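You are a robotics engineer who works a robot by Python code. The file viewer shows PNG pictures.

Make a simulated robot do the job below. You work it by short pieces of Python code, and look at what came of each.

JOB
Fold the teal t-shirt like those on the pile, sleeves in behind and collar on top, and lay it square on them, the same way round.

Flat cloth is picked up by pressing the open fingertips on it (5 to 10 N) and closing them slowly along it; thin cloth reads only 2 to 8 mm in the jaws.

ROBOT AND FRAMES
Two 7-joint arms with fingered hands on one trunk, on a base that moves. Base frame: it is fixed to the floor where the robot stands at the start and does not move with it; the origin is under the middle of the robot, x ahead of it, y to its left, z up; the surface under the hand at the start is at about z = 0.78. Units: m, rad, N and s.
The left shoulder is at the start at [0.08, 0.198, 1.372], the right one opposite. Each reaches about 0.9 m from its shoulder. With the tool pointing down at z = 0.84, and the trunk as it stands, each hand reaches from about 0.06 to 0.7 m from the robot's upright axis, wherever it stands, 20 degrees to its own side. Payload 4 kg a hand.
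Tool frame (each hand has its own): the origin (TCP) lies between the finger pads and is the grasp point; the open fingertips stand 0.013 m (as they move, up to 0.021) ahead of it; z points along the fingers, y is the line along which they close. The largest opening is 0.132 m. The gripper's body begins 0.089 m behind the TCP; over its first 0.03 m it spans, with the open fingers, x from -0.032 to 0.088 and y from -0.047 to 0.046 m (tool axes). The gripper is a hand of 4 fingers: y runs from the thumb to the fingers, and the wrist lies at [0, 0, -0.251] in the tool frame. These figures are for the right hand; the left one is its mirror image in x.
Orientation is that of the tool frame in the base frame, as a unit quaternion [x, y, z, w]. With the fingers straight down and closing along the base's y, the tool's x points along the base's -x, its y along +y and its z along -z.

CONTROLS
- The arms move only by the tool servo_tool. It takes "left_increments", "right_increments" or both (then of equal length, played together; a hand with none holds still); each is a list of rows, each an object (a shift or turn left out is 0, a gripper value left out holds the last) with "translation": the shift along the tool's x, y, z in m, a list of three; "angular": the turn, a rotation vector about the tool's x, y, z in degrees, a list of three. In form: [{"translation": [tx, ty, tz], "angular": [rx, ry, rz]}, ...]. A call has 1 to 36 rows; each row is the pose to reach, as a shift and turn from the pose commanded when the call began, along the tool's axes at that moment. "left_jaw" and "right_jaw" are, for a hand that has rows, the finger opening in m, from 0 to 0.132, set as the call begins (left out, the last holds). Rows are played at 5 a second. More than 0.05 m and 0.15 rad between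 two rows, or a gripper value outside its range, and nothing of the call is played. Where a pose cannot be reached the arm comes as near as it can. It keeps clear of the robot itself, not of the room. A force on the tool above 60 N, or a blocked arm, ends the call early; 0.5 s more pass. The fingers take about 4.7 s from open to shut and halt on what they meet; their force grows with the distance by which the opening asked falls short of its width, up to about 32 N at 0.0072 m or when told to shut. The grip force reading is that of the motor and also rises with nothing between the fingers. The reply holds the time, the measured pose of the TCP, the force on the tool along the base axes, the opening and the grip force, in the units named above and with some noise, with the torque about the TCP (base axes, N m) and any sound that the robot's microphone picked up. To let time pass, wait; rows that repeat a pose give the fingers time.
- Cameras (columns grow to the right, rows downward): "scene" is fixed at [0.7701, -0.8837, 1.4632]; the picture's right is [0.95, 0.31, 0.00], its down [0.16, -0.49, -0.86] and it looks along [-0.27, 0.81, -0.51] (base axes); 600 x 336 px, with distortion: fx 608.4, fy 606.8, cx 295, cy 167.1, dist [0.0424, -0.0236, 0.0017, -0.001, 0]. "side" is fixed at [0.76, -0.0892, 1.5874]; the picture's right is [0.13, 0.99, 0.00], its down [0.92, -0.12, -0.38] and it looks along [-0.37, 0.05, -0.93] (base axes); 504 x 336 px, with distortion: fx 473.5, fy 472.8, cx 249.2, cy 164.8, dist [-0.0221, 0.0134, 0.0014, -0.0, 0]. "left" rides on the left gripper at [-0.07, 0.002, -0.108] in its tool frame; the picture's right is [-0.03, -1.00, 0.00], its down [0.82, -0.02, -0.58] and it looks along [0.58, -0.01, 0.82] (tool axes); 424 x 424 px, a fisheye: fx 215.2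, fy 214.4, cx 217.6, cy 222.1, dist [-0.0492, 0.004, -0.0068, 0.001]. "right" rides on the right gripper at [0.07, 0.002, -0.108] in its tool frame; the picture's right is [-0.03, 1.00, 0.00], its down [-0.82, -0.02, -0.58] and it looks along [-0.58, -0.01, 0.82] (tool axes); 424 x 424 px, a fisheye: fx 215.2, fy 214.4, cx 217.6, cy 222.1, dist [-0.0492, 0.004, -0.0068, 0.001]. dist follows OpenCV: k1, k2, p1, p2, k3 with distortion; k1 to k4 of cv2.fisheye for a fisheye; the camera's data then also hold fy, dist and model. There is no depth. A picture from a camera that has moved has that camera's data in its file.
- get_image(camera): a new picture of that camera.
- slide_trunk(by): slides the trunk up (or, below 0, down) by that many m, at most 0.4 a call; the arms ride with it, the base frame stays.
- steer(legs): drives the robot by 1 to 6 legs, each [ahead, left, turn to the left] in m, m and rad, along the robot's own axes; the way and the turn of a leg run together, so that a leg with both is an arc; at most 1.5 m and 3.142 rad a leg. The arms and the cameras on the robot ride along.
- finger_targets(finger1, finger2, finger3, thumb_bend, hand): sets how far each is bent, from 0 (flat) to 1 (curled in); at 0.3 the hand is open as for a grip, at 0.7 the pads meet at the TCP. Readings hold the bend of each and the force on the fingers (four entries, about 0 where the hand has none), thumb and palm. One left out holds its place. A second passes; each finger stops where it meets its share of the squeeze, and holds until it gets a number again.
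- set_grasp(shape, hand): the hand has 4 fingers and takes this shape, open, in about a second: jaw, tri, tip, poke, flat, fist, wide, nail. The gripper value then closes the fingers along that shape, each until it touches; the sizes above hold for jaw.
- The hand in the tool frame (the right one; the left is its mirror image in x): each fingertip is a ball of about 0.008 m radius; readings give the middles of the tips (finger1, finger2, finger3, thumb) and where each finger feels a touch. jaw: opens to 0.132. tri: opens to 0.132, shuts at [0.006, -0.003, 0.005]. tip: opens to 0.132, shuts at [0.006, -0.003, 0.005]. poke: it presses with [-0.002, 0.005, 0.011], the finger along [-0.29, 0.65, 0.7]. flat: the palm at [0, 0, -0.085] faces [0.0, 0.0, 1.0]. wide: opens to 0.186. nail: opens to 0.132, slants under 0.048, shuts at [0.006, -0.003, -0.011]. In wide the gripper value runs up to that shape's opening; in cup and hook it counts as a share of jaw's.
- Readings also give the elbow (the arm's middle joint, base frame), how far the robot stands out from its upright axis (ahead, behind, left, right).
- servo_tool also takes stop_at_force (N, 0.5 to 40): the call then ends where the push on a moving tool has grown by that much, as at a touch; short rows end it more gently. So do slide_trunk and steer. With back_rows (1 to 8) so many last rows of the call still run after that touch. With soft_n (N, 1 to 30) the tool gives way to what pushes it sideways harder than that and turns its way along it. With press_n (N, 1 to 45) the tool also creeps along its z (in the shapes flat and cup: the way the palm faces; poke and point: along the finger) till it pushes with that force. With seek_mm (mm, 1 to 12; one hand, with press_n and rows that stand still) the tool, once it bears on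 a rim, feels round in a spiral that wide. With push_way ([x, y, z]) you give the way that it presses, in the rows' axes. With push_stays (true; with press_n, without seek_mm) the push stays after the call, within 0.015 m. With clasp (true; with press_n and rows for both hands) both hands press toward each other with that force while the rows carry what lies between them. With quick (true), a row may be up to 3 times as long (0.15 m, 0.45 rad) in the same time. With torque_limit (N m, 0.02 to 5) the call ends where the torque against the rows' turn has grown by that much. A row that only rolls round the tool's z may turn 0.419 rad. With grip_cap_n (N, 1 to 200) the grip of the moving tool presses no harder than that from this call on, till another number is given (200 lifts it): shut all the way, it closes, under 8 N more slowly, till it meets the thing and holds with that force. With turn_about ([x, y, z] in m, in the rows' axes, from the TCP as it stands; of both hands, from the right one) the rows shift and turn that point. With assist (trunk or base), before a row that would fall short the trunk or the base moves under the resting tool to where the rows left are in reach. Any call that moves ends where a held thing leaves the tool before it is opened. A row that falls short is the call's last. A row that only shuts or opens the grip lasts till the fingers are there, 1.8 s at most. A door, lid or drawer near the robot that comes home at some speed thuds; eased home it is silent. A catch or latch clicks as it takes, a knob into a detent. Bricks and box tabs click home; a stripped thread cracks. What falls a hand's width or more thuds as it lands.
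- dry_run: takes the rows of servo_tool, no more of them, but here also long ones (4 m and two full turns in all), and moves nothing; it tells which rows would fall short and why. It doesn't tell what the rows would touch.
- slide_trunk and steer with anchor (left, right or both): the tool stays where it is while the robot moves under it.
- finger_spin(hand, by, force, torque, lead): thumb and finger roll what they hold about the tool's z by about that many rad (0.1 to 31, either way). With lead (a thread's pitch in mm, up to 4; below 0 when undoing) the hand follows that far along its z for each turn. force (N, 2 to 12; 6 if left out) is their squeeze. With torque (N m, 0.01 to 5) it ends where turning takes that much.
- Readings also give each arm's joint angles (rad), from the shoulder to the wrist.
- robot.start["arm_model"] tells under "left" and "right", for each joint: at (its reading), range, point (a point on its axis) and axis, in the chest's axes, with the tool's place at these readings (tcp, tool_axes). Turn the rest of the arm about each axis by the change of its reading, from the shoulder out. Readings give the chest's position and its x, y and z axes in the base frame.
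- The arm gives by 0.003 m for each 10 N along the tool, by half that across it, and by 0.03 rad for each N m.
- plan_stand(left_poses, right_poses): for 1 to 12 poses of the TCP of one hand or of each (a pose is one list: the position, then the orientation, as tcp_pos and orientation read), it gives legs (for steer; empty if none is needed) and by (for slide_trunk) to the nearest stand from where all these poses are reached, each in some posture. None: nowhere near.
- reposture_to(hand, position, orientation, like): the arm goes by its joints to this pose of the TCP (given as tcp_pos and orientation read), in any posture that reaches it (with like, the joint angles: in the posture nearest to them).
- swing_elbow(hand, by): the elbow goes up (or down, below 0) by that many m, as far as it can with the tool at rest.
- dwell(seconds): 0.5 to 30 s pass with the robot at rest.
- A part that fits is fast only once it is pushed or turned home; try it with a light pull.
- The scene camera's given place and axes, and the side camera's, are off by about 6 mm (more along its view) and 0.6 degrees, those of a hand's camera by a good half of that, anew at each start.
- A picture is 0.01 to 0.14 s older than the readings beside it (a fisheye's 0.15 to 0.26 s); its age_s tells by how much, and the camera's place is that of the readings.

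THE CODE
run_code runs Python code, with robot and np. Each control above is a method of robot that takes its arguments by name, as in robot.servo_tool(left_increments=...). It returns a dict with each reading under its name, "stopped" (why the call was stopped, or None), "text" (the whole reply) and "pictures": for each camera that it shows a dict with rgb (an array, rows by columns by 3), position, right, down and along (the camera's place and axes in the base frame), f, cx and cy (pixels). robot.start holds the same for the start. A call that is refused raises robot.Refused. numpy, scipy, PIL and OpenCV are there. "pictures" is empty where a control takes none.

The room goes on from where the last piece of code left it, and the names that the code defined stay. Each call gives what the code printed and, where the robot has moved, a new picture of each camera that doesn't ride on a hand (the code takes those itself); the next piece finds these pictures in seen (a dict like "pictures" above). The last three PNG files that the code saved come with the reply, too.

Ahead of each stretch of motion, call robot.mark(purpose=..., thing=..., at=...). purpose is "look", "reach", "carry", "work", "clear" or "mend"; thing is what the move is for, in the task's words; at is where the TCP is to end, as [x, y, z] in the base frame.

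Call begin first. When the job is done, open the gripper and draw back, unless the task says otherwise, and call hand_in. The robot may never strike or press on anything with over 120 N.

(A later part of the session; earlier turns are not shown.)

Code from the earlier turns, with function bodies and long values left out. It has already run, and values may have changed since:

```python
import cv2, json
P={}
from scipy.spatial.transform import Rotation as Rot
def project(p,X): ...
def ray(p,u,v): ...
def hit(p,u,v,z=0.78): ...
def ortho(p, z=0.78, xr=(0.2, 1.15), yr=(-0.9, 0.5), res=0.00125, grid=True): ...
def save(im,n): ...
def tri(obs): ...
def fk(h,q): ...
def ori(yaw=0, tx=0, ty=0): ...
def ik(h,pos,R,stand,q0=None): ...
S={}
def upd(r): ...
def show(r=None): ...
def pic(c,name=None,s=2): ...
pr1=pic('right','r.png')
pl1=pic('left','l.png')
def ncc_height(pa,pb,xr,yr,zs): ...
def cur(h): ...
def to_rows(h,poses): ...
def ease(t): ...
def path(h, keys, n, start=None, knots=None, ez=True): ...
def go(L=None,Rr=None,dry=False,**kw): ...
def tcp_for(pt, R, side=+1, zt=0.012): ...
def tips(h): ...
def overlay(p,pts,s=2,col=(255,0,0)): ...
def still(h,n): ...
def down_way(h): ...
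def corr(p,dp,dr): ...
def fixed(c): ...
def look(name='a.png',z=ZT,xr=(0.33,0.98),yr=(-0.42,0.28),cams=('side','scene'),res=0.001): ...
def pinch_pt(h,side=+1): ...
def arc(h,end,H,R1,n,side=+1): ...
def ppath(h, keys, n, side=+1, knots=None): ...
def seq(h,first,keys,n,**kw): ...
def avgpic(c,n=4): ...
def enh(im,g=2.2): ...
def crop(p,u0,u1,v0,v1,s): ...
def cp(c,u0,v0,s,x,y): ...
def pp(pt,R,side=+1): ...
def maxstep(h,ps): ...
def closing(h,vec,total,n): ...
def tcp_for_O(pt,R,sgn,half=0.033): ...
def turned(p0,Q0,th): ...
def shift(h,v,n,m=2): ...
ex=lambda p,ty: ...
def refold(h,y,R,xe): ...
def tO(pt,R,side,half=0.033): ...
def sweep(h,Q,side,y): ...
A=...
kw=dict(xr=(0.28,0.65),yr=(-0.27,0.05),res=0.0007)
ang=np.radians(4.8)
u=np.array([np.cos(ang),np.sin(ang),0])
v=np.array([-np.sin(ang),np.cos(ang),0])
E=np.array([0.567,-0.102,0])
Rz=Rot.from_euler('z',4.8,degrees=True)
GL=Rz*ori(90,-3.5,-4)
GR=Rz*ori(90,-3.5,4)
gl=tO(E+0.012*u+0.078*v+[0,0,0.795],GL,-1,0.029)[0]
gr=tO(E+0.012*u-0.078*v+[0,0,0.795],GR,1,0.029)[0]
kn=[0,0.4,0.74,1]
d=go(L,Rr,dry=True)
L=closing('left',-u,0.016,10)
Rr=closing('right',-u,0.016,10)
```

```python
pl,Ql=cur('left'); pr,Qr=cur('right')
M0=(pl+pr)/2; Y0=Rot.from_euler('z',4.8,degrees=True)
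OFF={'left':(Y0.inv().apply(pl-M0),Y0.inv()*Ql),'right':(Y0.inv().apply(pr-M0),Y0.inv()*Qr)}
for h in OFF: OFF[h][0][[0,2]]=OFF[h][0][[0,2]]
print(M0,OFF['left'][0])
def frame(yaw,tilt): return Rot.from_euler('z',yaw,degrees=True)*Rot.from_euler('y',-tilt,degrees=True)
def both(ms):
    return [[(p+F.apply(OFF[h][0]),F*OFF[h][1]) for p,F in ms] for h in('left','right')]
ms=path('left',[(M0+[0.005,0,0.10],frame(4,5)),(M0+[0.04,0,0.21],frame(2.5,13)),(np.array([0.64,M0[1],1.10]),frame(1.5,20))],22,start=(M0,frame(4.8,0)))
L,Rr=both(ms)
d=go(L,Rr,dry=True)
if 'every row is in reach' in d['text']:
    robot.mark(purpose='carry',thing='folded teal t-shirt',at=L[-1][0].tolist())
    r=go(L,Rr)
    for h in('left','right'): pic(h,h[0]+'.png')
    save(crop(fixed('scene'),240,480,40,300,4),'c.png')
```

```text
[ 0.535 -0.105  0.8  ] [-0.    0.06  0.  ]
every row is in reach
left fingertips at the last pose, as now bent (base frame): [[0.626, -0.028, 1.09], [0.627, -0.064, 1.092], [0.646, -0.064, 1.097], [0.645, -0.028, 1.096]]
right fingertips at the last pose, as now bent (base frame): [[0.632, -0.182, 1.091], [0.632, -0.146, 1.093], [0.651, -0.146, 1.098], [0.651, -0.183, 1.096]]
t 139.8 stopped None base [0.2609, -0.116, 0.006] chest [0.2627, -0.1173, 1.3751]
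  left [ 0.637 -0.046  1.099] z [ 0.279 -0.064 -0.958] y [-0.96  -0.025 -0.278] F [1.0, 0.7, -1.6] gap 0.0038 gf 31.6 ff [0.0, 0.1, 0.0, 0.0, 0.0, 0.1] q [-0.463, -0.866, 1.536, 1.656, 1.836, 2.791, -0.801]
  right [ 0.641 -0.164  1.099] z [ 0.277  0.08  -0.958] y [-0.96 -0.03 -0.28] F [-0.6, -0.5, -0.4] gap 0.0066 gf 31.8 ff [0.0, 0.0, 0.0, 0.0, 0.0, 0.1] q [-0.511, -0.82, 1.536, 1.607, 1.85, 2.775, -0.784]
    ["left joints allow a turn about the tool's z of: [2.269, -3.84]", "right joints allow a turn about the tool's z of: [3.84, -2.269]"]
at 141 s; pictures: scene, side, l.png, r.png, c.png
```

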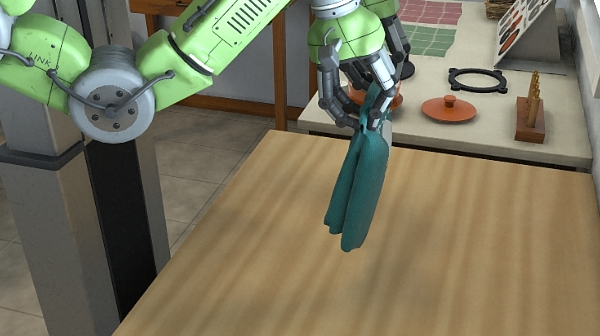

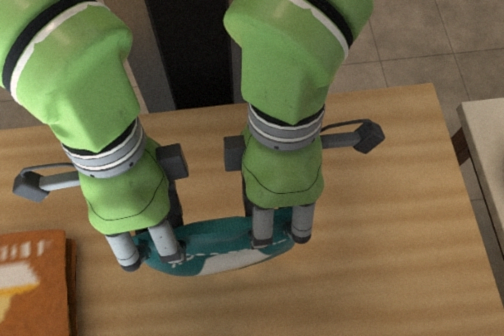

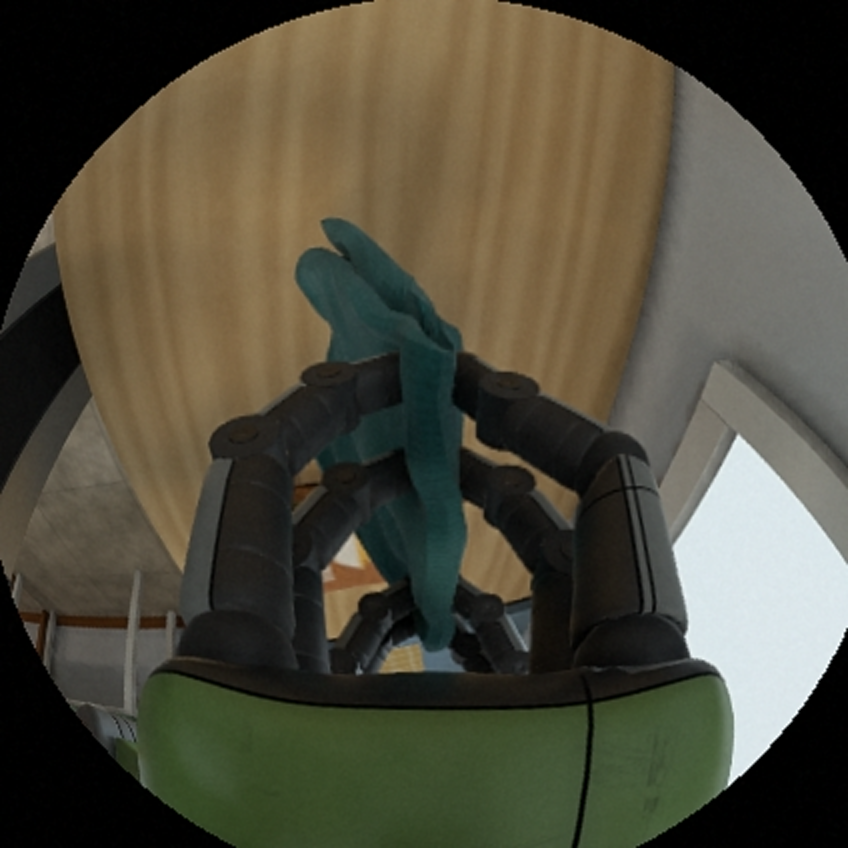

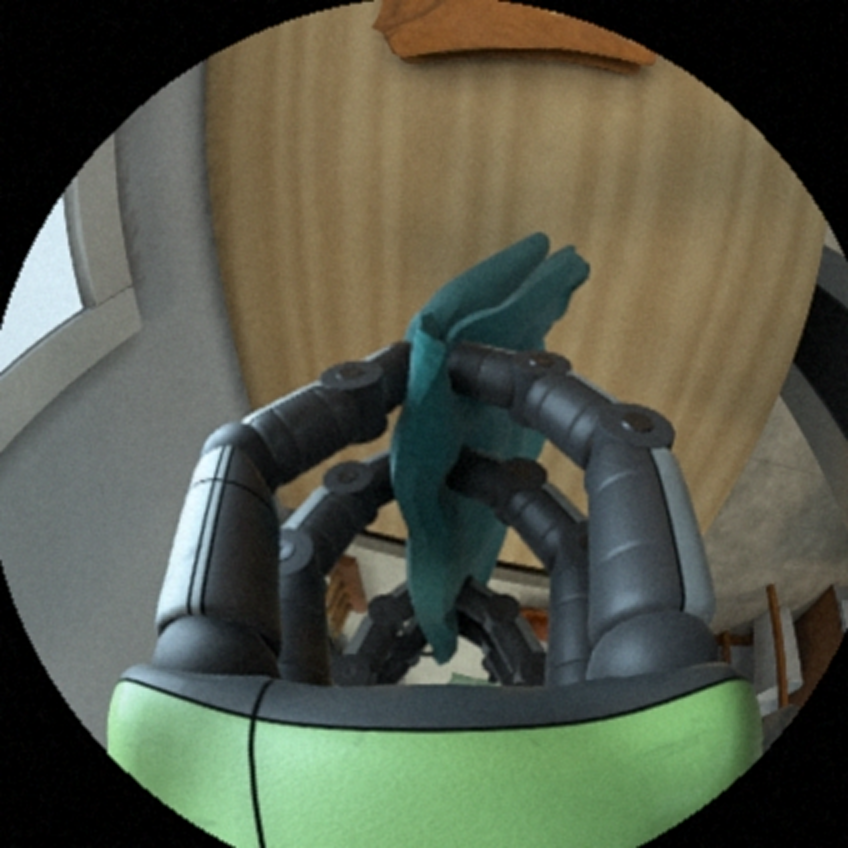

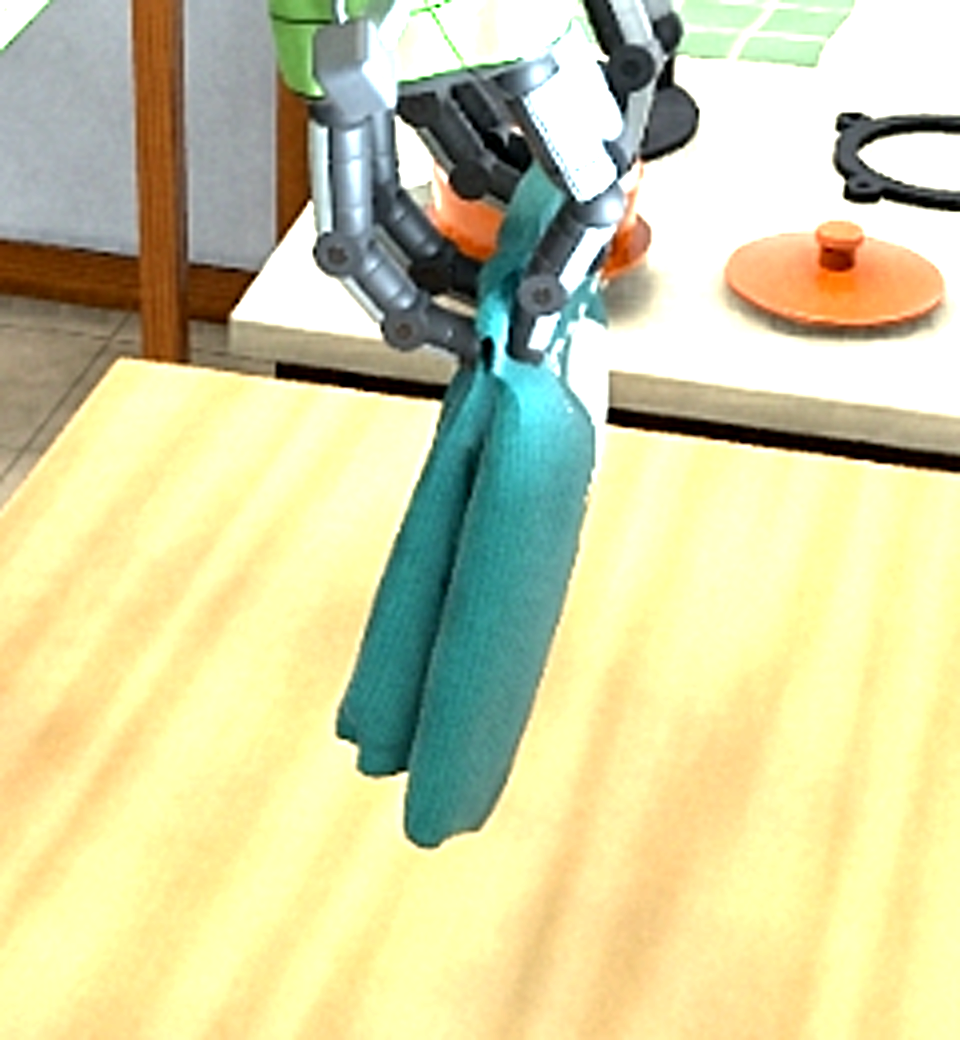

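```python
A={c:avgpic(c,2) for c in('left','right','side','scene')}
print('shoulder R',tri([(A['scene'],347,251),(A['right'],541/2,234/2)]))
print('hem R',tri([(A['scene'],333,233),(A['right'],571/2,247/2)]))
for z in(0.89,0.9,0.91): print(z,'shoulder L',hit(A['left'],328/2,219/2,z),'hem L',hit(A['left'],305/2,252/2,z+0.02),'shoulder R',hit(A['right'],541/2,234/2,z))
print('pile',tri([(A['right'],404/2,57/2),(pr1,353/2,432/2)]))
```

```text
shoulder R (array([ 0.624, -0.185,  0.883]), [array([ 0.7, -0.1]), array([ 0.7, -0.1])])
hem R (array([ 0.602, -0.185,  0.911]), [array([ 0.9, -0. ]), array([ 0.9, -0.1])])
0.89 shoulder L [ 0.618 -0.014  0.89 ] hem L [ 0.601 -0.033  0.91 ] shoulder R [ 0.625 -0.186  0.89 ]
0.9 shoulder L [ 0.618 -0.012  0.9  ] hem L [ 0.601 -0.031  0.92 ] shoulder R [ 0.624 -0.188  0.9  ]
0.91 shoulder L [ 0.617 -0.011  0.91 ] hem L [ 0.601 -0.028  0.93 ] shoulder R [ 0.624 -0.19   0.91 ]
pile (array([ 0.746, -0.345,  0.837]), [array([-0.4, -1.6]), array([ 2. , -0.5])])
at 141 s; pictures: none, as the robot has not moved
```

```python
YP=-0.452
def lay_keys():
    return [(np.array([0.77,YP,1.10]),frame(1.5,20)),(np.array([0.835,YP,1.065]),frame(1.5,20)),(np.array([0.815,YP,1.025]),frame(1.5,22)),
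            (np.array([0.765,YP,1.012]),frame(1.5,25)),(np.array([0.70,YP,0.995]),frame(1.5,31)),(np.array([0.64,YP,0.957]),frame(1.5,38)),
            (np.array([0.595,YP,0.91]),frame(1.5,44)),(np.array([0.566,YP,0.868]),frame(1.5,48))]
Lk,Rk=both(lay_keys())
for st in [(0.26,-0.42,0.3,1.375),(0.20,-0.42,0.3,1.375)]:
    print(st)
    for h,K in(('left',Lk),('right',Rk)):
        q=S[h+'_joint angles']
        for p,R in K+[(K[-1][0]+[-0.07,0,0.01],K[-1][1])]:
            q,e,pts=ik(h,p,R,st,q); print('  ',h,p,round(e,4),q,'elbow',pts[3])
```

```text
(0.26, -0.42, 0.3, 1.375)
   left [ 0.768 -0.392  1.1  ] 0.0 [-0.41  -0.159  1.261  1.194  1.947  2.689 -0.752] elbow [ 0.466 -0.277  1.166]
   left [ 0.833 -0.392  1.065] 0.0 [-0.353  0.103  0.97   1.111  2.172  2.433 -0.589] elbow [ 0.509 -0.284  1.16 ]
   left [ 0.813 -0.392  1.025] 0.0 [-0.376 -0.018  0.901  1.259  2.246  2.298 -0.479] elbow [ 0.477 -0.276  1.129]
   left [ 0.763 -0.392  1.012] 0.0 [-0.439 -0.231  0.915  1.482  2.227  2.264 -0.414] elbow [ 0.425 -0.262  1.104]
   left [ 0.698 -0.392  0.995] 0.0 [-0.57  -0.478  0.836  1.792  2.222  2.111 -0.224] elbow [ 0.351 -0.23   1.081]
   left [ 0.638 -0.392  0.957] 0.0 [-0.781 -0.669  0.652  2.002  2.213  1.811  0.146] elbow [ 0.287 -0.172  1.075]
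   left [ 0.593 -0.392  0.91 ] 0.0 [-1.04  -0.752  0.484  2.024  2.096  1.598  0.571] elbow [ 0.274 -0.115  1.081]
   left [ 0.564 -0.392  0.868] 0.0 [-1.261 -0.745  0.379  1.944  1.952  1.555  0.892] elbow [ 0.295 -0.089  1.082]
   left [ 0.494 -0.392  0.878] 0.0 [-1.696 -0.8    0.43   1.959  1.722  1.972  1.013] elbow [ 0.356 -0.075  1.089]
   right [ 0.772 -0.512  1.1  ] 0.0 [-0.225 -0.277  1.35   1.22   2.042  2.664 -0.92 ] elbow [ 0.456 -0.59   1.165]
   right [ 0.837 -0.512  1.065] 0.0 [-0.191  0.003  1.067  1.115  2.239  2.427 -0.763] elbow [ 0.502 -0.585  1.158]
   right [ 0.817 -0.512  1.025] 0.0 [-0.204 -0.122  0.991  1.273  2.327  2.286 -0.659] elbow [ 0.468 -0.59   1.128]
   right [ 0.767 -0.512  1.012] 0.0 [-0.24  -0.343  0.988  1.518  2.337  2.234 -0.6  ] elbow [ 0.411 -0.599  1.105]
   right [ 0.702 -0.512  0.995] 0.0 [-0.321 -0.606  0.875  1.865  2.398  2.033 -0.424] elbow [ 0.325 -0.622  1.085]
   right [ 0.642 -0.512  0.957] 0.0 [-0.471 -0.822  0.645  2.109  2.475  1.622 -0.077] elbow [ 0.236 -0.671  1.089]
   right [ 0.597 -0.512  0.91 ] 0.0 [-0.709 -0.928  0.44   2.148  2.378  1.266  0.392] elbow [ 0.203 -0.736  1.109]
   right [ 0.568 -0.512  0.868] 0.0 [-0.992 -0.925  0.31   2.076  2.137  1.188  0.846] elbow [ 0.231 -0.786  1.116]
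   right [ 0.498 -0.512  0.878] 0.0 [-1.769 -1.001  0.349  2.103  1.777  1.859  1.186] elbow [ 0.383 -0.827  1.129]
(0.2, -0.42, 0.3, 1.375)
   left [ 0.768 -0.392  1.1  ] 0.0 [-0.357  0.112  1.064  1.075  2.062  2.572 -0.696] elbow [ 0.454 -0.287  1.177]
   left [ 0.833 -0.392  1.065] 0.0 [-0.313  0.366  0.778  0.96   2.287  2.285 -0.519] elbow [ 0.495 -0.291  1.182]
   left [ 0.813 -0.392  1.025] 0.0 [-0.331  0.227  0.753  1.093  2.337  2.18  -0.44 ] elbow [ 0.465 -0.285  1.148]
   left [ 0.763 -0.392  1.012] 0.0 [-0.379 -0.006  0.81   1.318  2.3    2.184 -0.41 ] elbow [ 0.413 -0.275  1.117]
   left [ 0.698 -0.392  0.995] 0.0 [-0.476 -0.285  0.792  1.63   2.286  2.072 -0.277] elbow [ 0.337 -0.252  1.085]
   left [ 0.638 -0.392  0.957] 0.0 [-0.624 -0.509  0.651  1.869  2.304  1.782  0.015] elbow [ 0.26  -0.209  1.067]
   left [ 0.593 -0.392  0.91 ] 0.0 [-0.802 -0.63   0.491  1.936  2.248  1.496  0.379] elbow [ 0.218 -0.16   1.068]
   left [ 0.564 -0.392  0.868] 0.0 [-0.96  -0.655  0.375  1.895  2.13   1.35   0.696] elbow [ 0.212 -0.129  1.071]
   left [ 0.494 -0.392  0.878] 0.0 [-1.32  -0.761  0.386  1.978  1.914  1.631  0.889] elbow [ 0.242 -0.083  1.084]
   right [ 0.772 -0.512  1.1  ] 0.0 [-0.193  0.014  1.156  1.085  2.128  2.572 -0.871] elbow [ 0.448 -0.583  1.175]
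   right [ 0.837 -0.512  1.065] 0.0 [-0.167  0.28   0.868  0.966  2.336  2.299 -0.696] elbow [ 0.491 -0.58   1.178]
   right [ 0.817 -0.512  1.025] 0.0 [-0.177  0.138  0.837  1.106  2.399  2.186 -0.62 ] elbow [ 0.459 -0.584  1.145]
   right [ 0.767 -0.512  1.012] 0.0 [-0.204 -0.105  0.889  1.341  2.389  2.174 -0.593] elbow [ 0.404 -0.591  1.115]
   right [ 0.702 -0.512  0.995] 0.0 [-0.261 -0.396  0.848  1.681  2.428  2.029 -0.473] elbow [ 0.32  -0.606  1.085]
   right [ 0.642 -0.512  0.957] 0.0 [-0.354 -0.639  0.676  1.947  2.523  1.667 -0.213] elbow [ 0.226 -0.637  1.074]
   right [ 0.597 -0.512  0.91 ] 0.0 [-0.484 -0.778  0.488  2.031  2.535  1.27   0.12 ] elbow [ 0.164 -0.679  1.084]
   right [ 0.568 -0.512  0.868] 0.0 [-0.623 -0.814  0.357  1.994  2.42   1.023  0.464] elbow [ 0.147 -0.713  1.093]
   right [ 0.498 -0.512  0.878] 0.0 [-1.082 -0.951  0.314  2.115  2.083  1.274  0.886] elbow [ 0.184 -0.801  1.121]
at 141 s; pictures: none, as the robot has not moved
```

```python
for px in [(60,612),(130,617),(170,618),(100,560),(45,500)]:
    print(px,hit(A['left'],px[0]/2,px[1]/2,0.0),ray(A['left'],px[0]/2,px[1]/2))
kw=dict(xr=(-0.6,0.5),yr=(-1.4,0.1),res=0.003)
save(np.hstack([enh(ortho(p,0.0,**kw),1.6) for p in(A['left'],P['right'],pl1)]),'a.png')
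```

```text
(60, 612) [-1.384 -1.909  0.   ] [-0.657 -0.641 -0.396]
(130, 617) [-0.779 -1.953  0.   ] [-0.513 -0.735 -0.444]
(170, 618) [-0.496 -1.977  0.   ] [-0.426 -0.777 -0.464]
(100, 560) [-0.654 -1.409  0.   ] [-0.557 -0.638 -0.531]
(45, 500) [-0.753 -0.985  0.   ] [-0.654 -0.489 -0.577]
at 141 s; pictures: a.png
```

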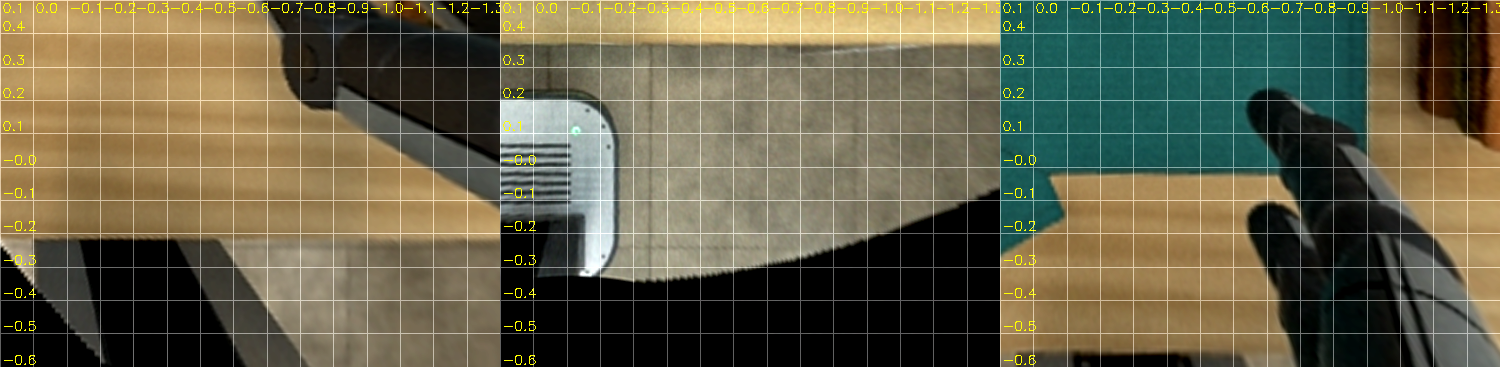

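```python
robot.mark(purpose='carry',thing='folded teal t-shirt',at=[0.557,-0.35,1.10])
r=upd(robot.steer(legs=[[-0.083,-0.304,0.0]])); show(r)
def lay_keys():
    return [(np.array([0.72,YP+0.005,1.10]),frame(1.5,20)),(np.array([0.832,YP,1.07]),frame(1.5,20)),(np.array([0.82,YP,1.028]),frame(1.5,21)),
            (np.array([0.765,YP,1.012]),frame(1.5,24)),(np.array([0.70,YP,0.995]),frame(1.5,28))]
Mnow=(cur('left')[0]+cur('right')[0])/2; print(Mnow)
ms=path('left',lay_keys(),30,start=(Mnow,frame(1.5+np.degrees(S['robot x, y, heading'][2]-0.006),20)))
L,Rr=both(ms)
rest=[(np.array([0.64,YP,0.957]),frame(1.5,33)),(np.array([0.595,YP,0.91]),frame(1.5,37)),(np.array([0.566,YP,0.868]),frame(1.5,40)),(np.array([0.50,YP,0.875]),frame(1.5,30))]
L2,R2=both(rest)
d=go(L+L2,Rr+R2,dry=True); print(maxstep('left',L),maxstep('right',Rr))
for h in('left','right'): pic(h,h[0]+'.png')
```

```text
t 142.9 stopped None base [0.1836, -0.4151, 0.005] chest [0.1846, -0.4117, 1.375]
  left [ 0.559 -0.341  1.098] z [ 0.278 -0.065 -0.959] y [-0.961 -0.026 -0.276] F [-0.3, 0.6, -0.5] gap 0.0038 gf 31.6 ff [0.0, 0.1, 0.0, 0.1, 0.0, 0.0] q [-0.463, -0.866, 1.536, 1.655, 1.836, 2.791, -0.801]
  right [ 0.563 -0.459  1.099] z [ 0.275  0.079 -0.958] y [-0.96  -0.033 -0.279] F [-1.1, -0.6, 0.6] gap 0.0066 gf 32.0 ff [0.0, 0.1, 0.1, 0.0, 0.1, 0.0] q [-0.511, -0.82, 1.536, 1.607, 1.85, 2.775, -0.785]
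[ 0.561 -0.4    1.098]
every row is in reach
left fingertips at the last pose, as now bent (base frame): [[0.489, -0.377, 0.866], [0.489, -0.413, 0.868], [0.508, -0.413, 0.875], [0.507, -0.377, 0.874]]
right fingertips at the last pose, as now bent (base frame): [[0.495, -0.532, 0.866], [0.495, -0.496, 0.869], [0.511, -0.495, 0.876], [0.511, -0.532, 0.873]]
(np.float64(0.028132831925895347), 0.015429397560563135) (np.float64(0.028132831925895347), 0.015429397560563133)
at 144 s; pictures: scene, side, l.png, r.png
```

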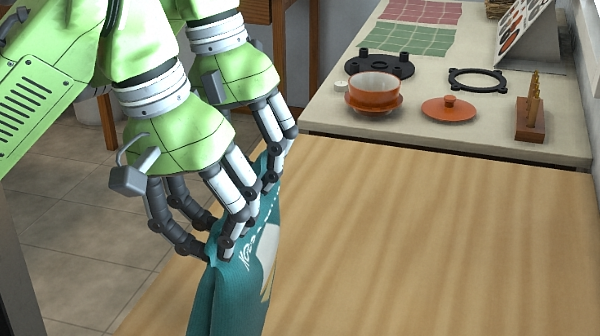

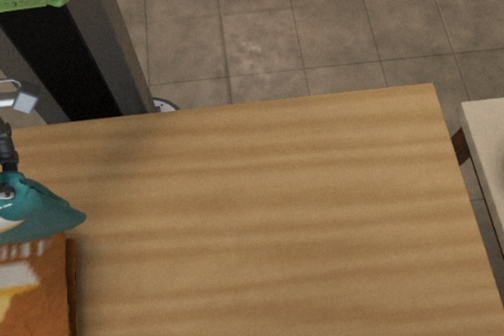

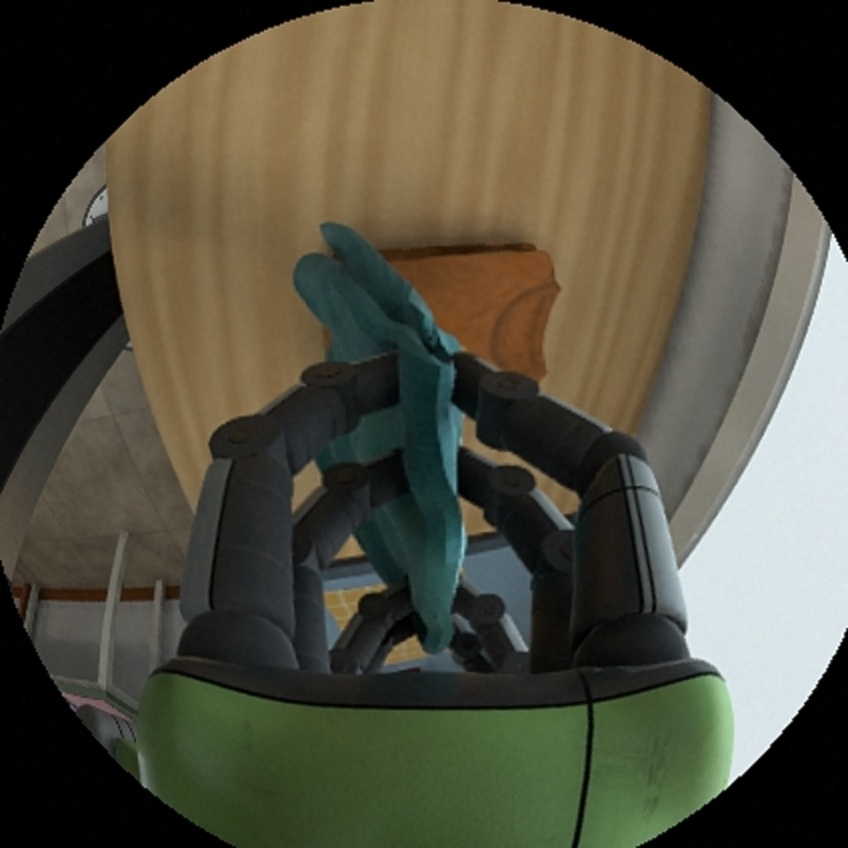

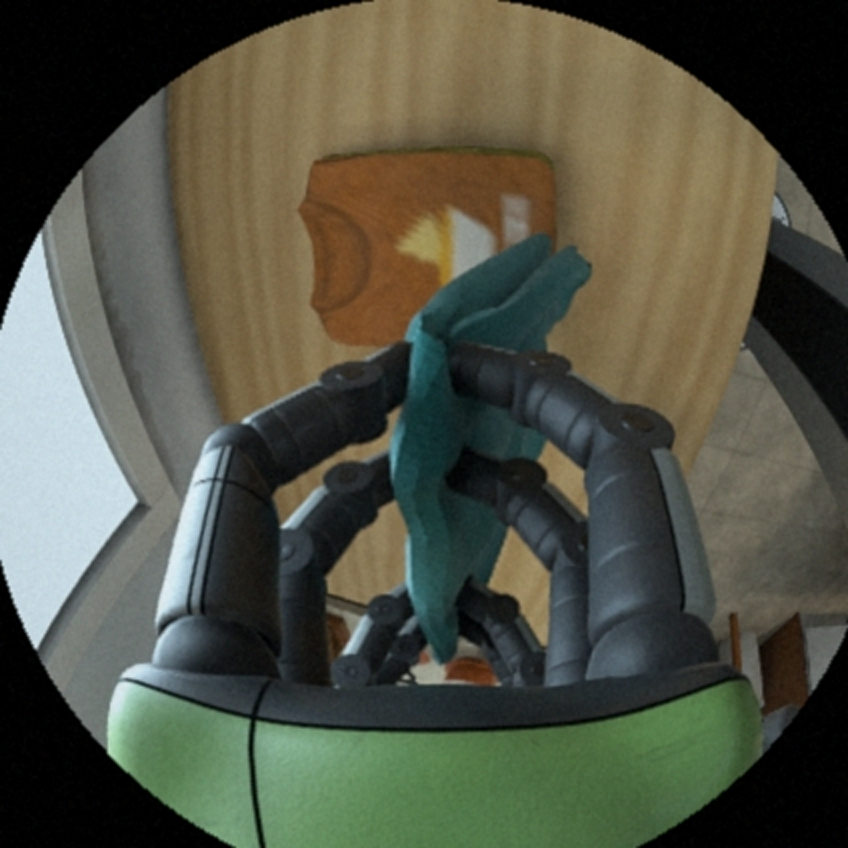

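```python
A={c:avgpic(c,3) for c in('left','right','side')}
PILE=dict(A)
kw=dict(xr=(0.48,0.84),yr=(-0.6,-0.3),res=0.0007)
save(np.hstack([enh(ortho(A[c],0.832,**kw),1.4) for c in('left','right','side')]),'a.png')
print('collar tips',tri([(A['left'],561/2,288/2),(A['right'],311/2,304/2)]),tri([(A['left'],546/2,376/2),(A['right'],298/2,210/2)]))
```

```text
collar tips (array([ 0.768, -0.389,  0.842]), [array([0.4, 0.1]), array([ 0.4, -0.1])]) (array([ 0.768, -0.493,  0.847]), [array([0.7, 0.2]), array([ 0.9, -0.1])])
at 149 s; pictures: a.png
```

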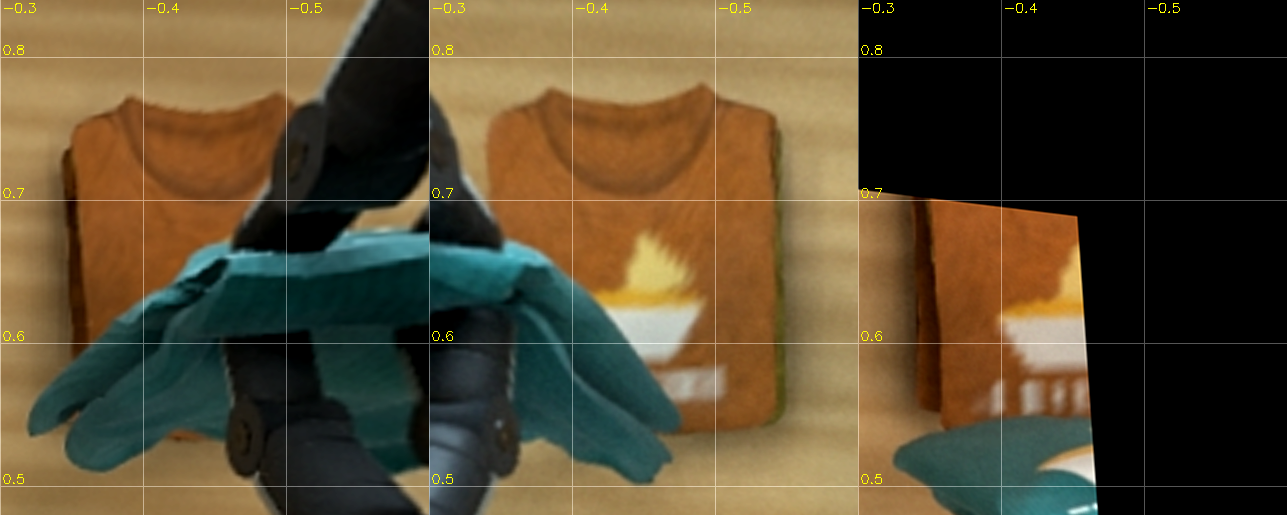

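```python
robot.mark(purpose='carry',thing='folded teal t-shirt onto the pile',at=both([(np.array([0.566,YP,0.868]),frame(1.5,40))])[0][0][0].tolist())
r=go(L,Rr)
for h in('left','right'): pic(h,h[0]+'.png')
```

```text
t 155.7 stopped None base [0.1794, -0.4156, 0.004] chest [0.1846, -0.4167, 1.3795]
  left [ 0.698 -0.396  0.996] z [ 0.412 -0.057 -0.909] y [-0.911 -0.018 -0.412] F [-0.3, -0.1, -1.6] gap 0.0038 gf 32.2 ff [0.0, 0.0, 0.1, 0.1, 0.1, 0.0] q [-0.466, -0.251, 0.892, 1.457, 2.304, 2.077, -0.283]
  right [ 0.701 -0.515  0.995] z [ 0.405  0.085 -0.911] y [-0.912 -0.032 -0.408] F [-1.0, 1.0, -0.6] gap 0.007 gf 31.1 ff [0.1, 0.1, 0.0, 0.0, 0.0, 0.0] q [-0.222, -0.363, 0.929, 1.539, 2.435, 2.065, -0.524]
    ["left joints allow a turn about the tool's z of: [2.967, -3.316]", "right joints allow a turn about the tool's z of: [3.665, -2.618]"]
at 156 s; pictures: scene, side, l.png, r.png
```

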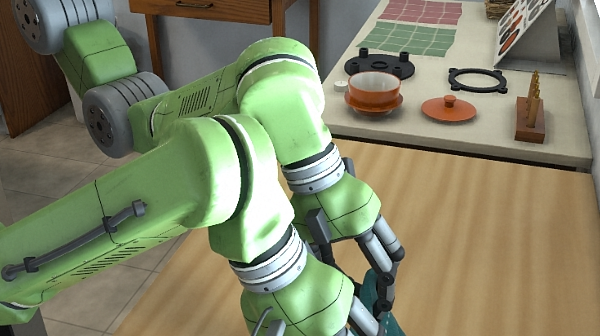

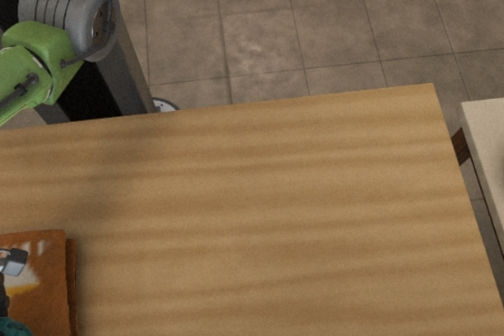

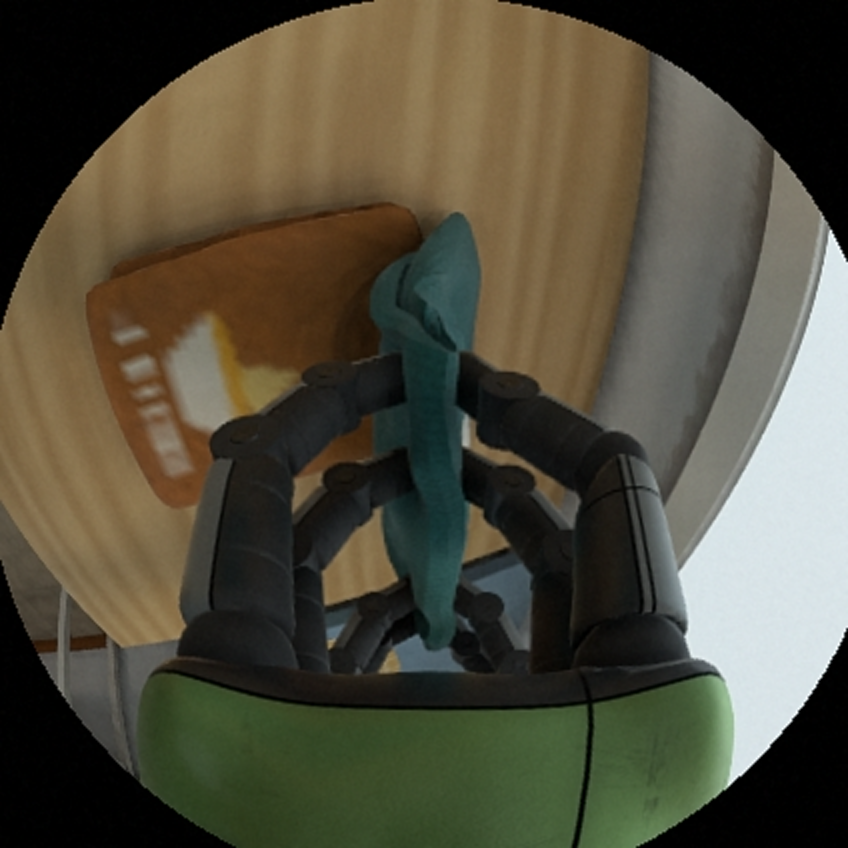

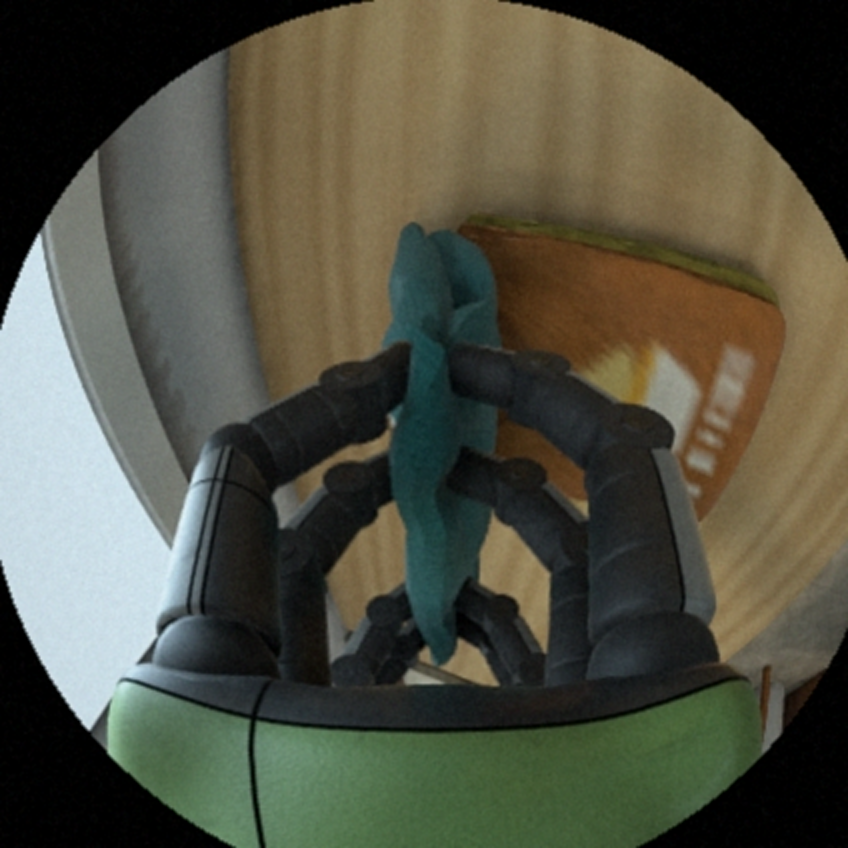

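```python
YP=-0.451
Mnow=(cur('left')[0]+cur('right')[0])/2
rest=[(np.array([0.64,YP,0.957]),frame(1.5,33)),(np.array([0.597,YP,0.91]),frame(1.5,37)),(np.array([0.570,YP,0.868]),frame(1.5,40))]
ms=path('left',rest,16,start=(Mnow,frame(1.5,28)))
L,Rr=both(ms)
r=go(L,Rr)
A={c:avgpic(c,3) for c in('left','right','side')}
for h in('left','right'): save(cv2.resize(A[h]['rgb'],None,fx=2,fy=2,interpolation=cv2.INTER_CUBIC),h[0]+'.png')
kw=dict(xr=(0.48,0.84),yr=(-0.6,-0.3),res=0.0007)
save(np.hstack([enh(ortho(A[c],0.845,**kw),1.4) for c in('left','right','side')]),'a.png')
print(tips('left'),tips('right'))
```

```text
t 160.5 stopped None base [0.1794, -0.4156, 0.004] chest [0.1827, -0.4166, 1.3795]
  left [ 0.567 -0.392  0.869] z [ 0.586 -0.058 -0.808] y [-0.81  -0.014 -0.586] F [-1.0, 1.3, 1.4] gap 0.0035 gf 31.8 ff [0.0, 0.0, 0.0, 0.1, 0.0, 0.0] q [-0.792, -0.632, 0.515, 1.801, 2.325, 1.419, 0.431]
  right [ 0.573 -0.509  0.867] z [ 0.592  0.094 -0.8  ] y [-0.803 -0.018 -0.596] F [0.7, -0.9, 2.2] gap 0.0073 gf 32.0 ff [0.0, 0.1, 0.1, 0.1, 0.1, 0.0] q [-0.463, -0.757, 0.476, 1.911, 2.595, 1.197, 0.145]
    ["left joints allow a turn about the tool's z of: [3.491, -2.618]", "right joints allow a turn about the tool's z of: [2.793, -3.142]"]
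[[ 0.56  -0.374  0.858]
 [ 0.561 -0.41   0.86 ]
 [ 0.578 -0.41   0.87 ]
 [ 0.577 -0.374  0.868]] [[ 0.568 -0.526  0.86 ]
 [ 0.566 -0.49   0.861]
 [ 0.583 -0.49   0.87 ]
 [ 0.583 -0.527  0.867]]
at 163 s; pictures: scene, side, l.png, r.png, a.png
```

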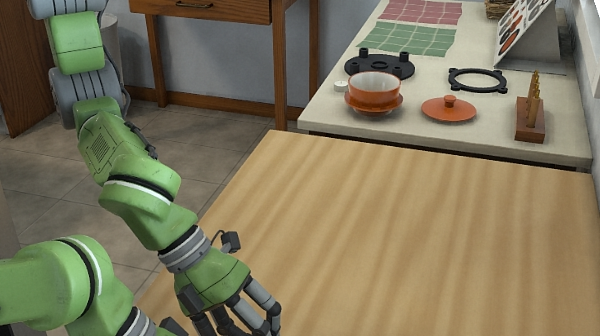

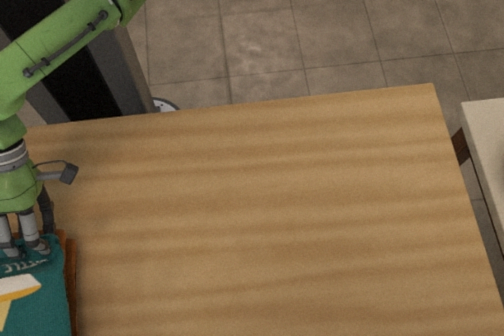

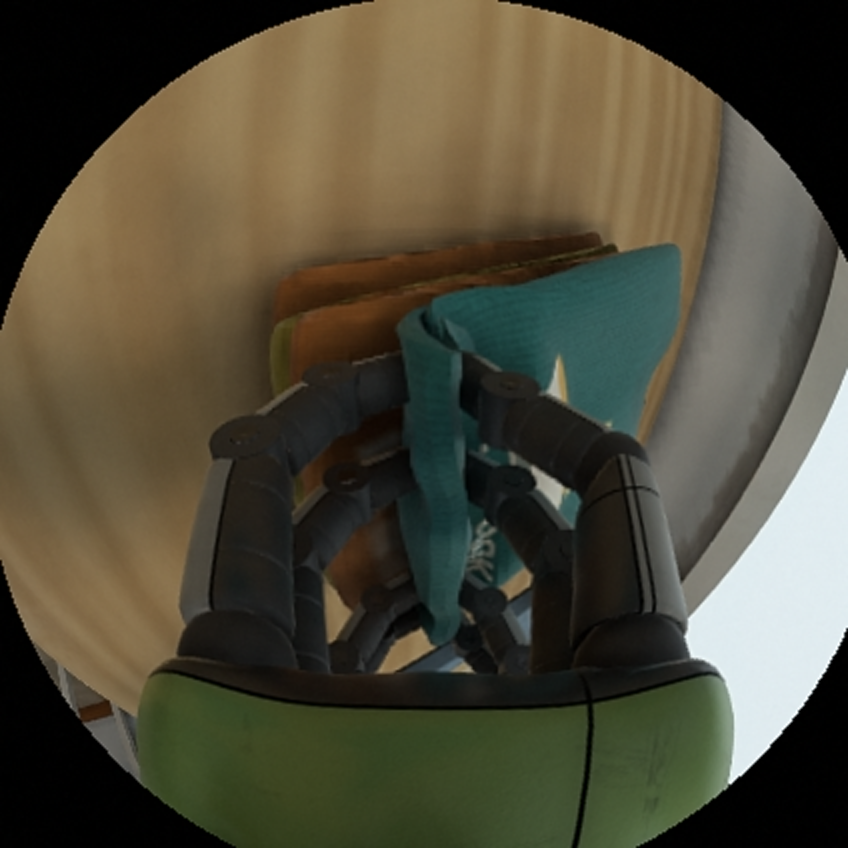

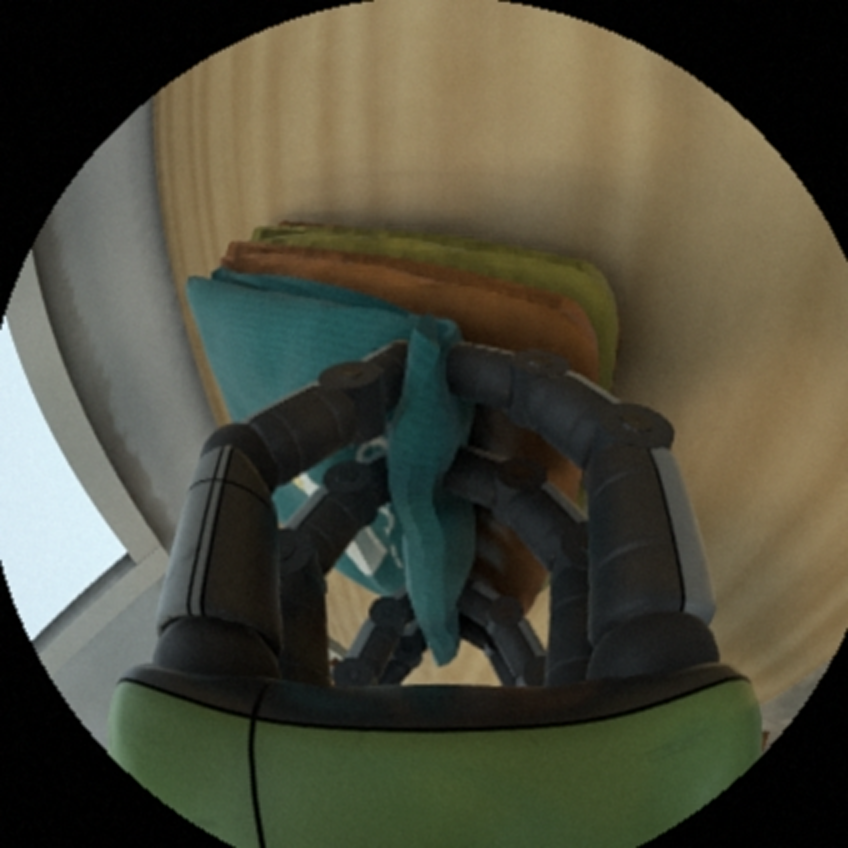

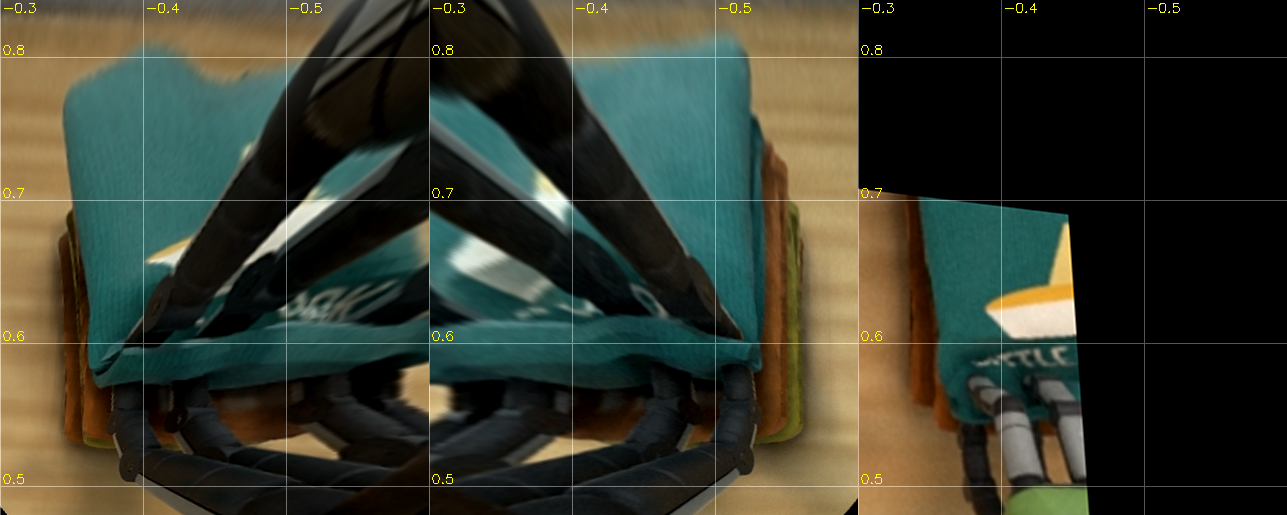

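```python
Mnow=(cur('left')[0]+cur('right')[0])/2
M1=np.array([0.553,-0.453,0.867]); F1=frame(-0.5,40)
ms=path('left',[(M1,F1)],5,start=(Mnow,frame(1.5,40)))
L,Rr=both(ms)
r=go(L,Rr)
A={c:avgpic(c,3) for c in('left','right','side')}
save(np.hstack([enh(ortho(A[c],0.845,**kw),1.4) for c in('left','right','side')]),'a.png')
for h in('left','right'): save(cv2.resize(A[h]['rgb'],None,fx=2,fy=2,interpolation=cv2.INTER_CUBIC),h[0]+'.png')
```

```text
t 165.7 stopped None base [0.1794, -0.4156, 0.004] chest [0.1827, -0.4166, 1.3795]
  left [ 0.553 -0.394  0.867] z [ 0.595 -0.077 -0.8  ] y [-0.803 -0.002 -0.596] F [1.0, 1.1, 0.3] gap 0.0035 gf 31.9 ff [0.0, 0.1, 0.0, 0.1, 0.1, 0.0] q [-0.836, -0.667, 0.501, 1.831, 2.313, 1.395, 0.475]
  right [ 0.553 -0.513  0.867] z [ 0.595  0.069 -0.801] y [-0.803 -0.001 -0.596] F [1.3, 0.6, 1.8] gap 0.0073 gf 32.4 ff [0.1, 0.1, 0.1, 0.0, 0.0, 0.0] q [-0.529, -0.808, 0.463, 1.951, 2.52, 1.206, 0.258]
    ["left joints allow a turn about the tool's z of: [3.665, -2.443]", "right joints allow a turn about the tool's z of: [2.793, -3.316]"]
at 166 s; pictures: scene, side, a.png, l.png, r.png
```

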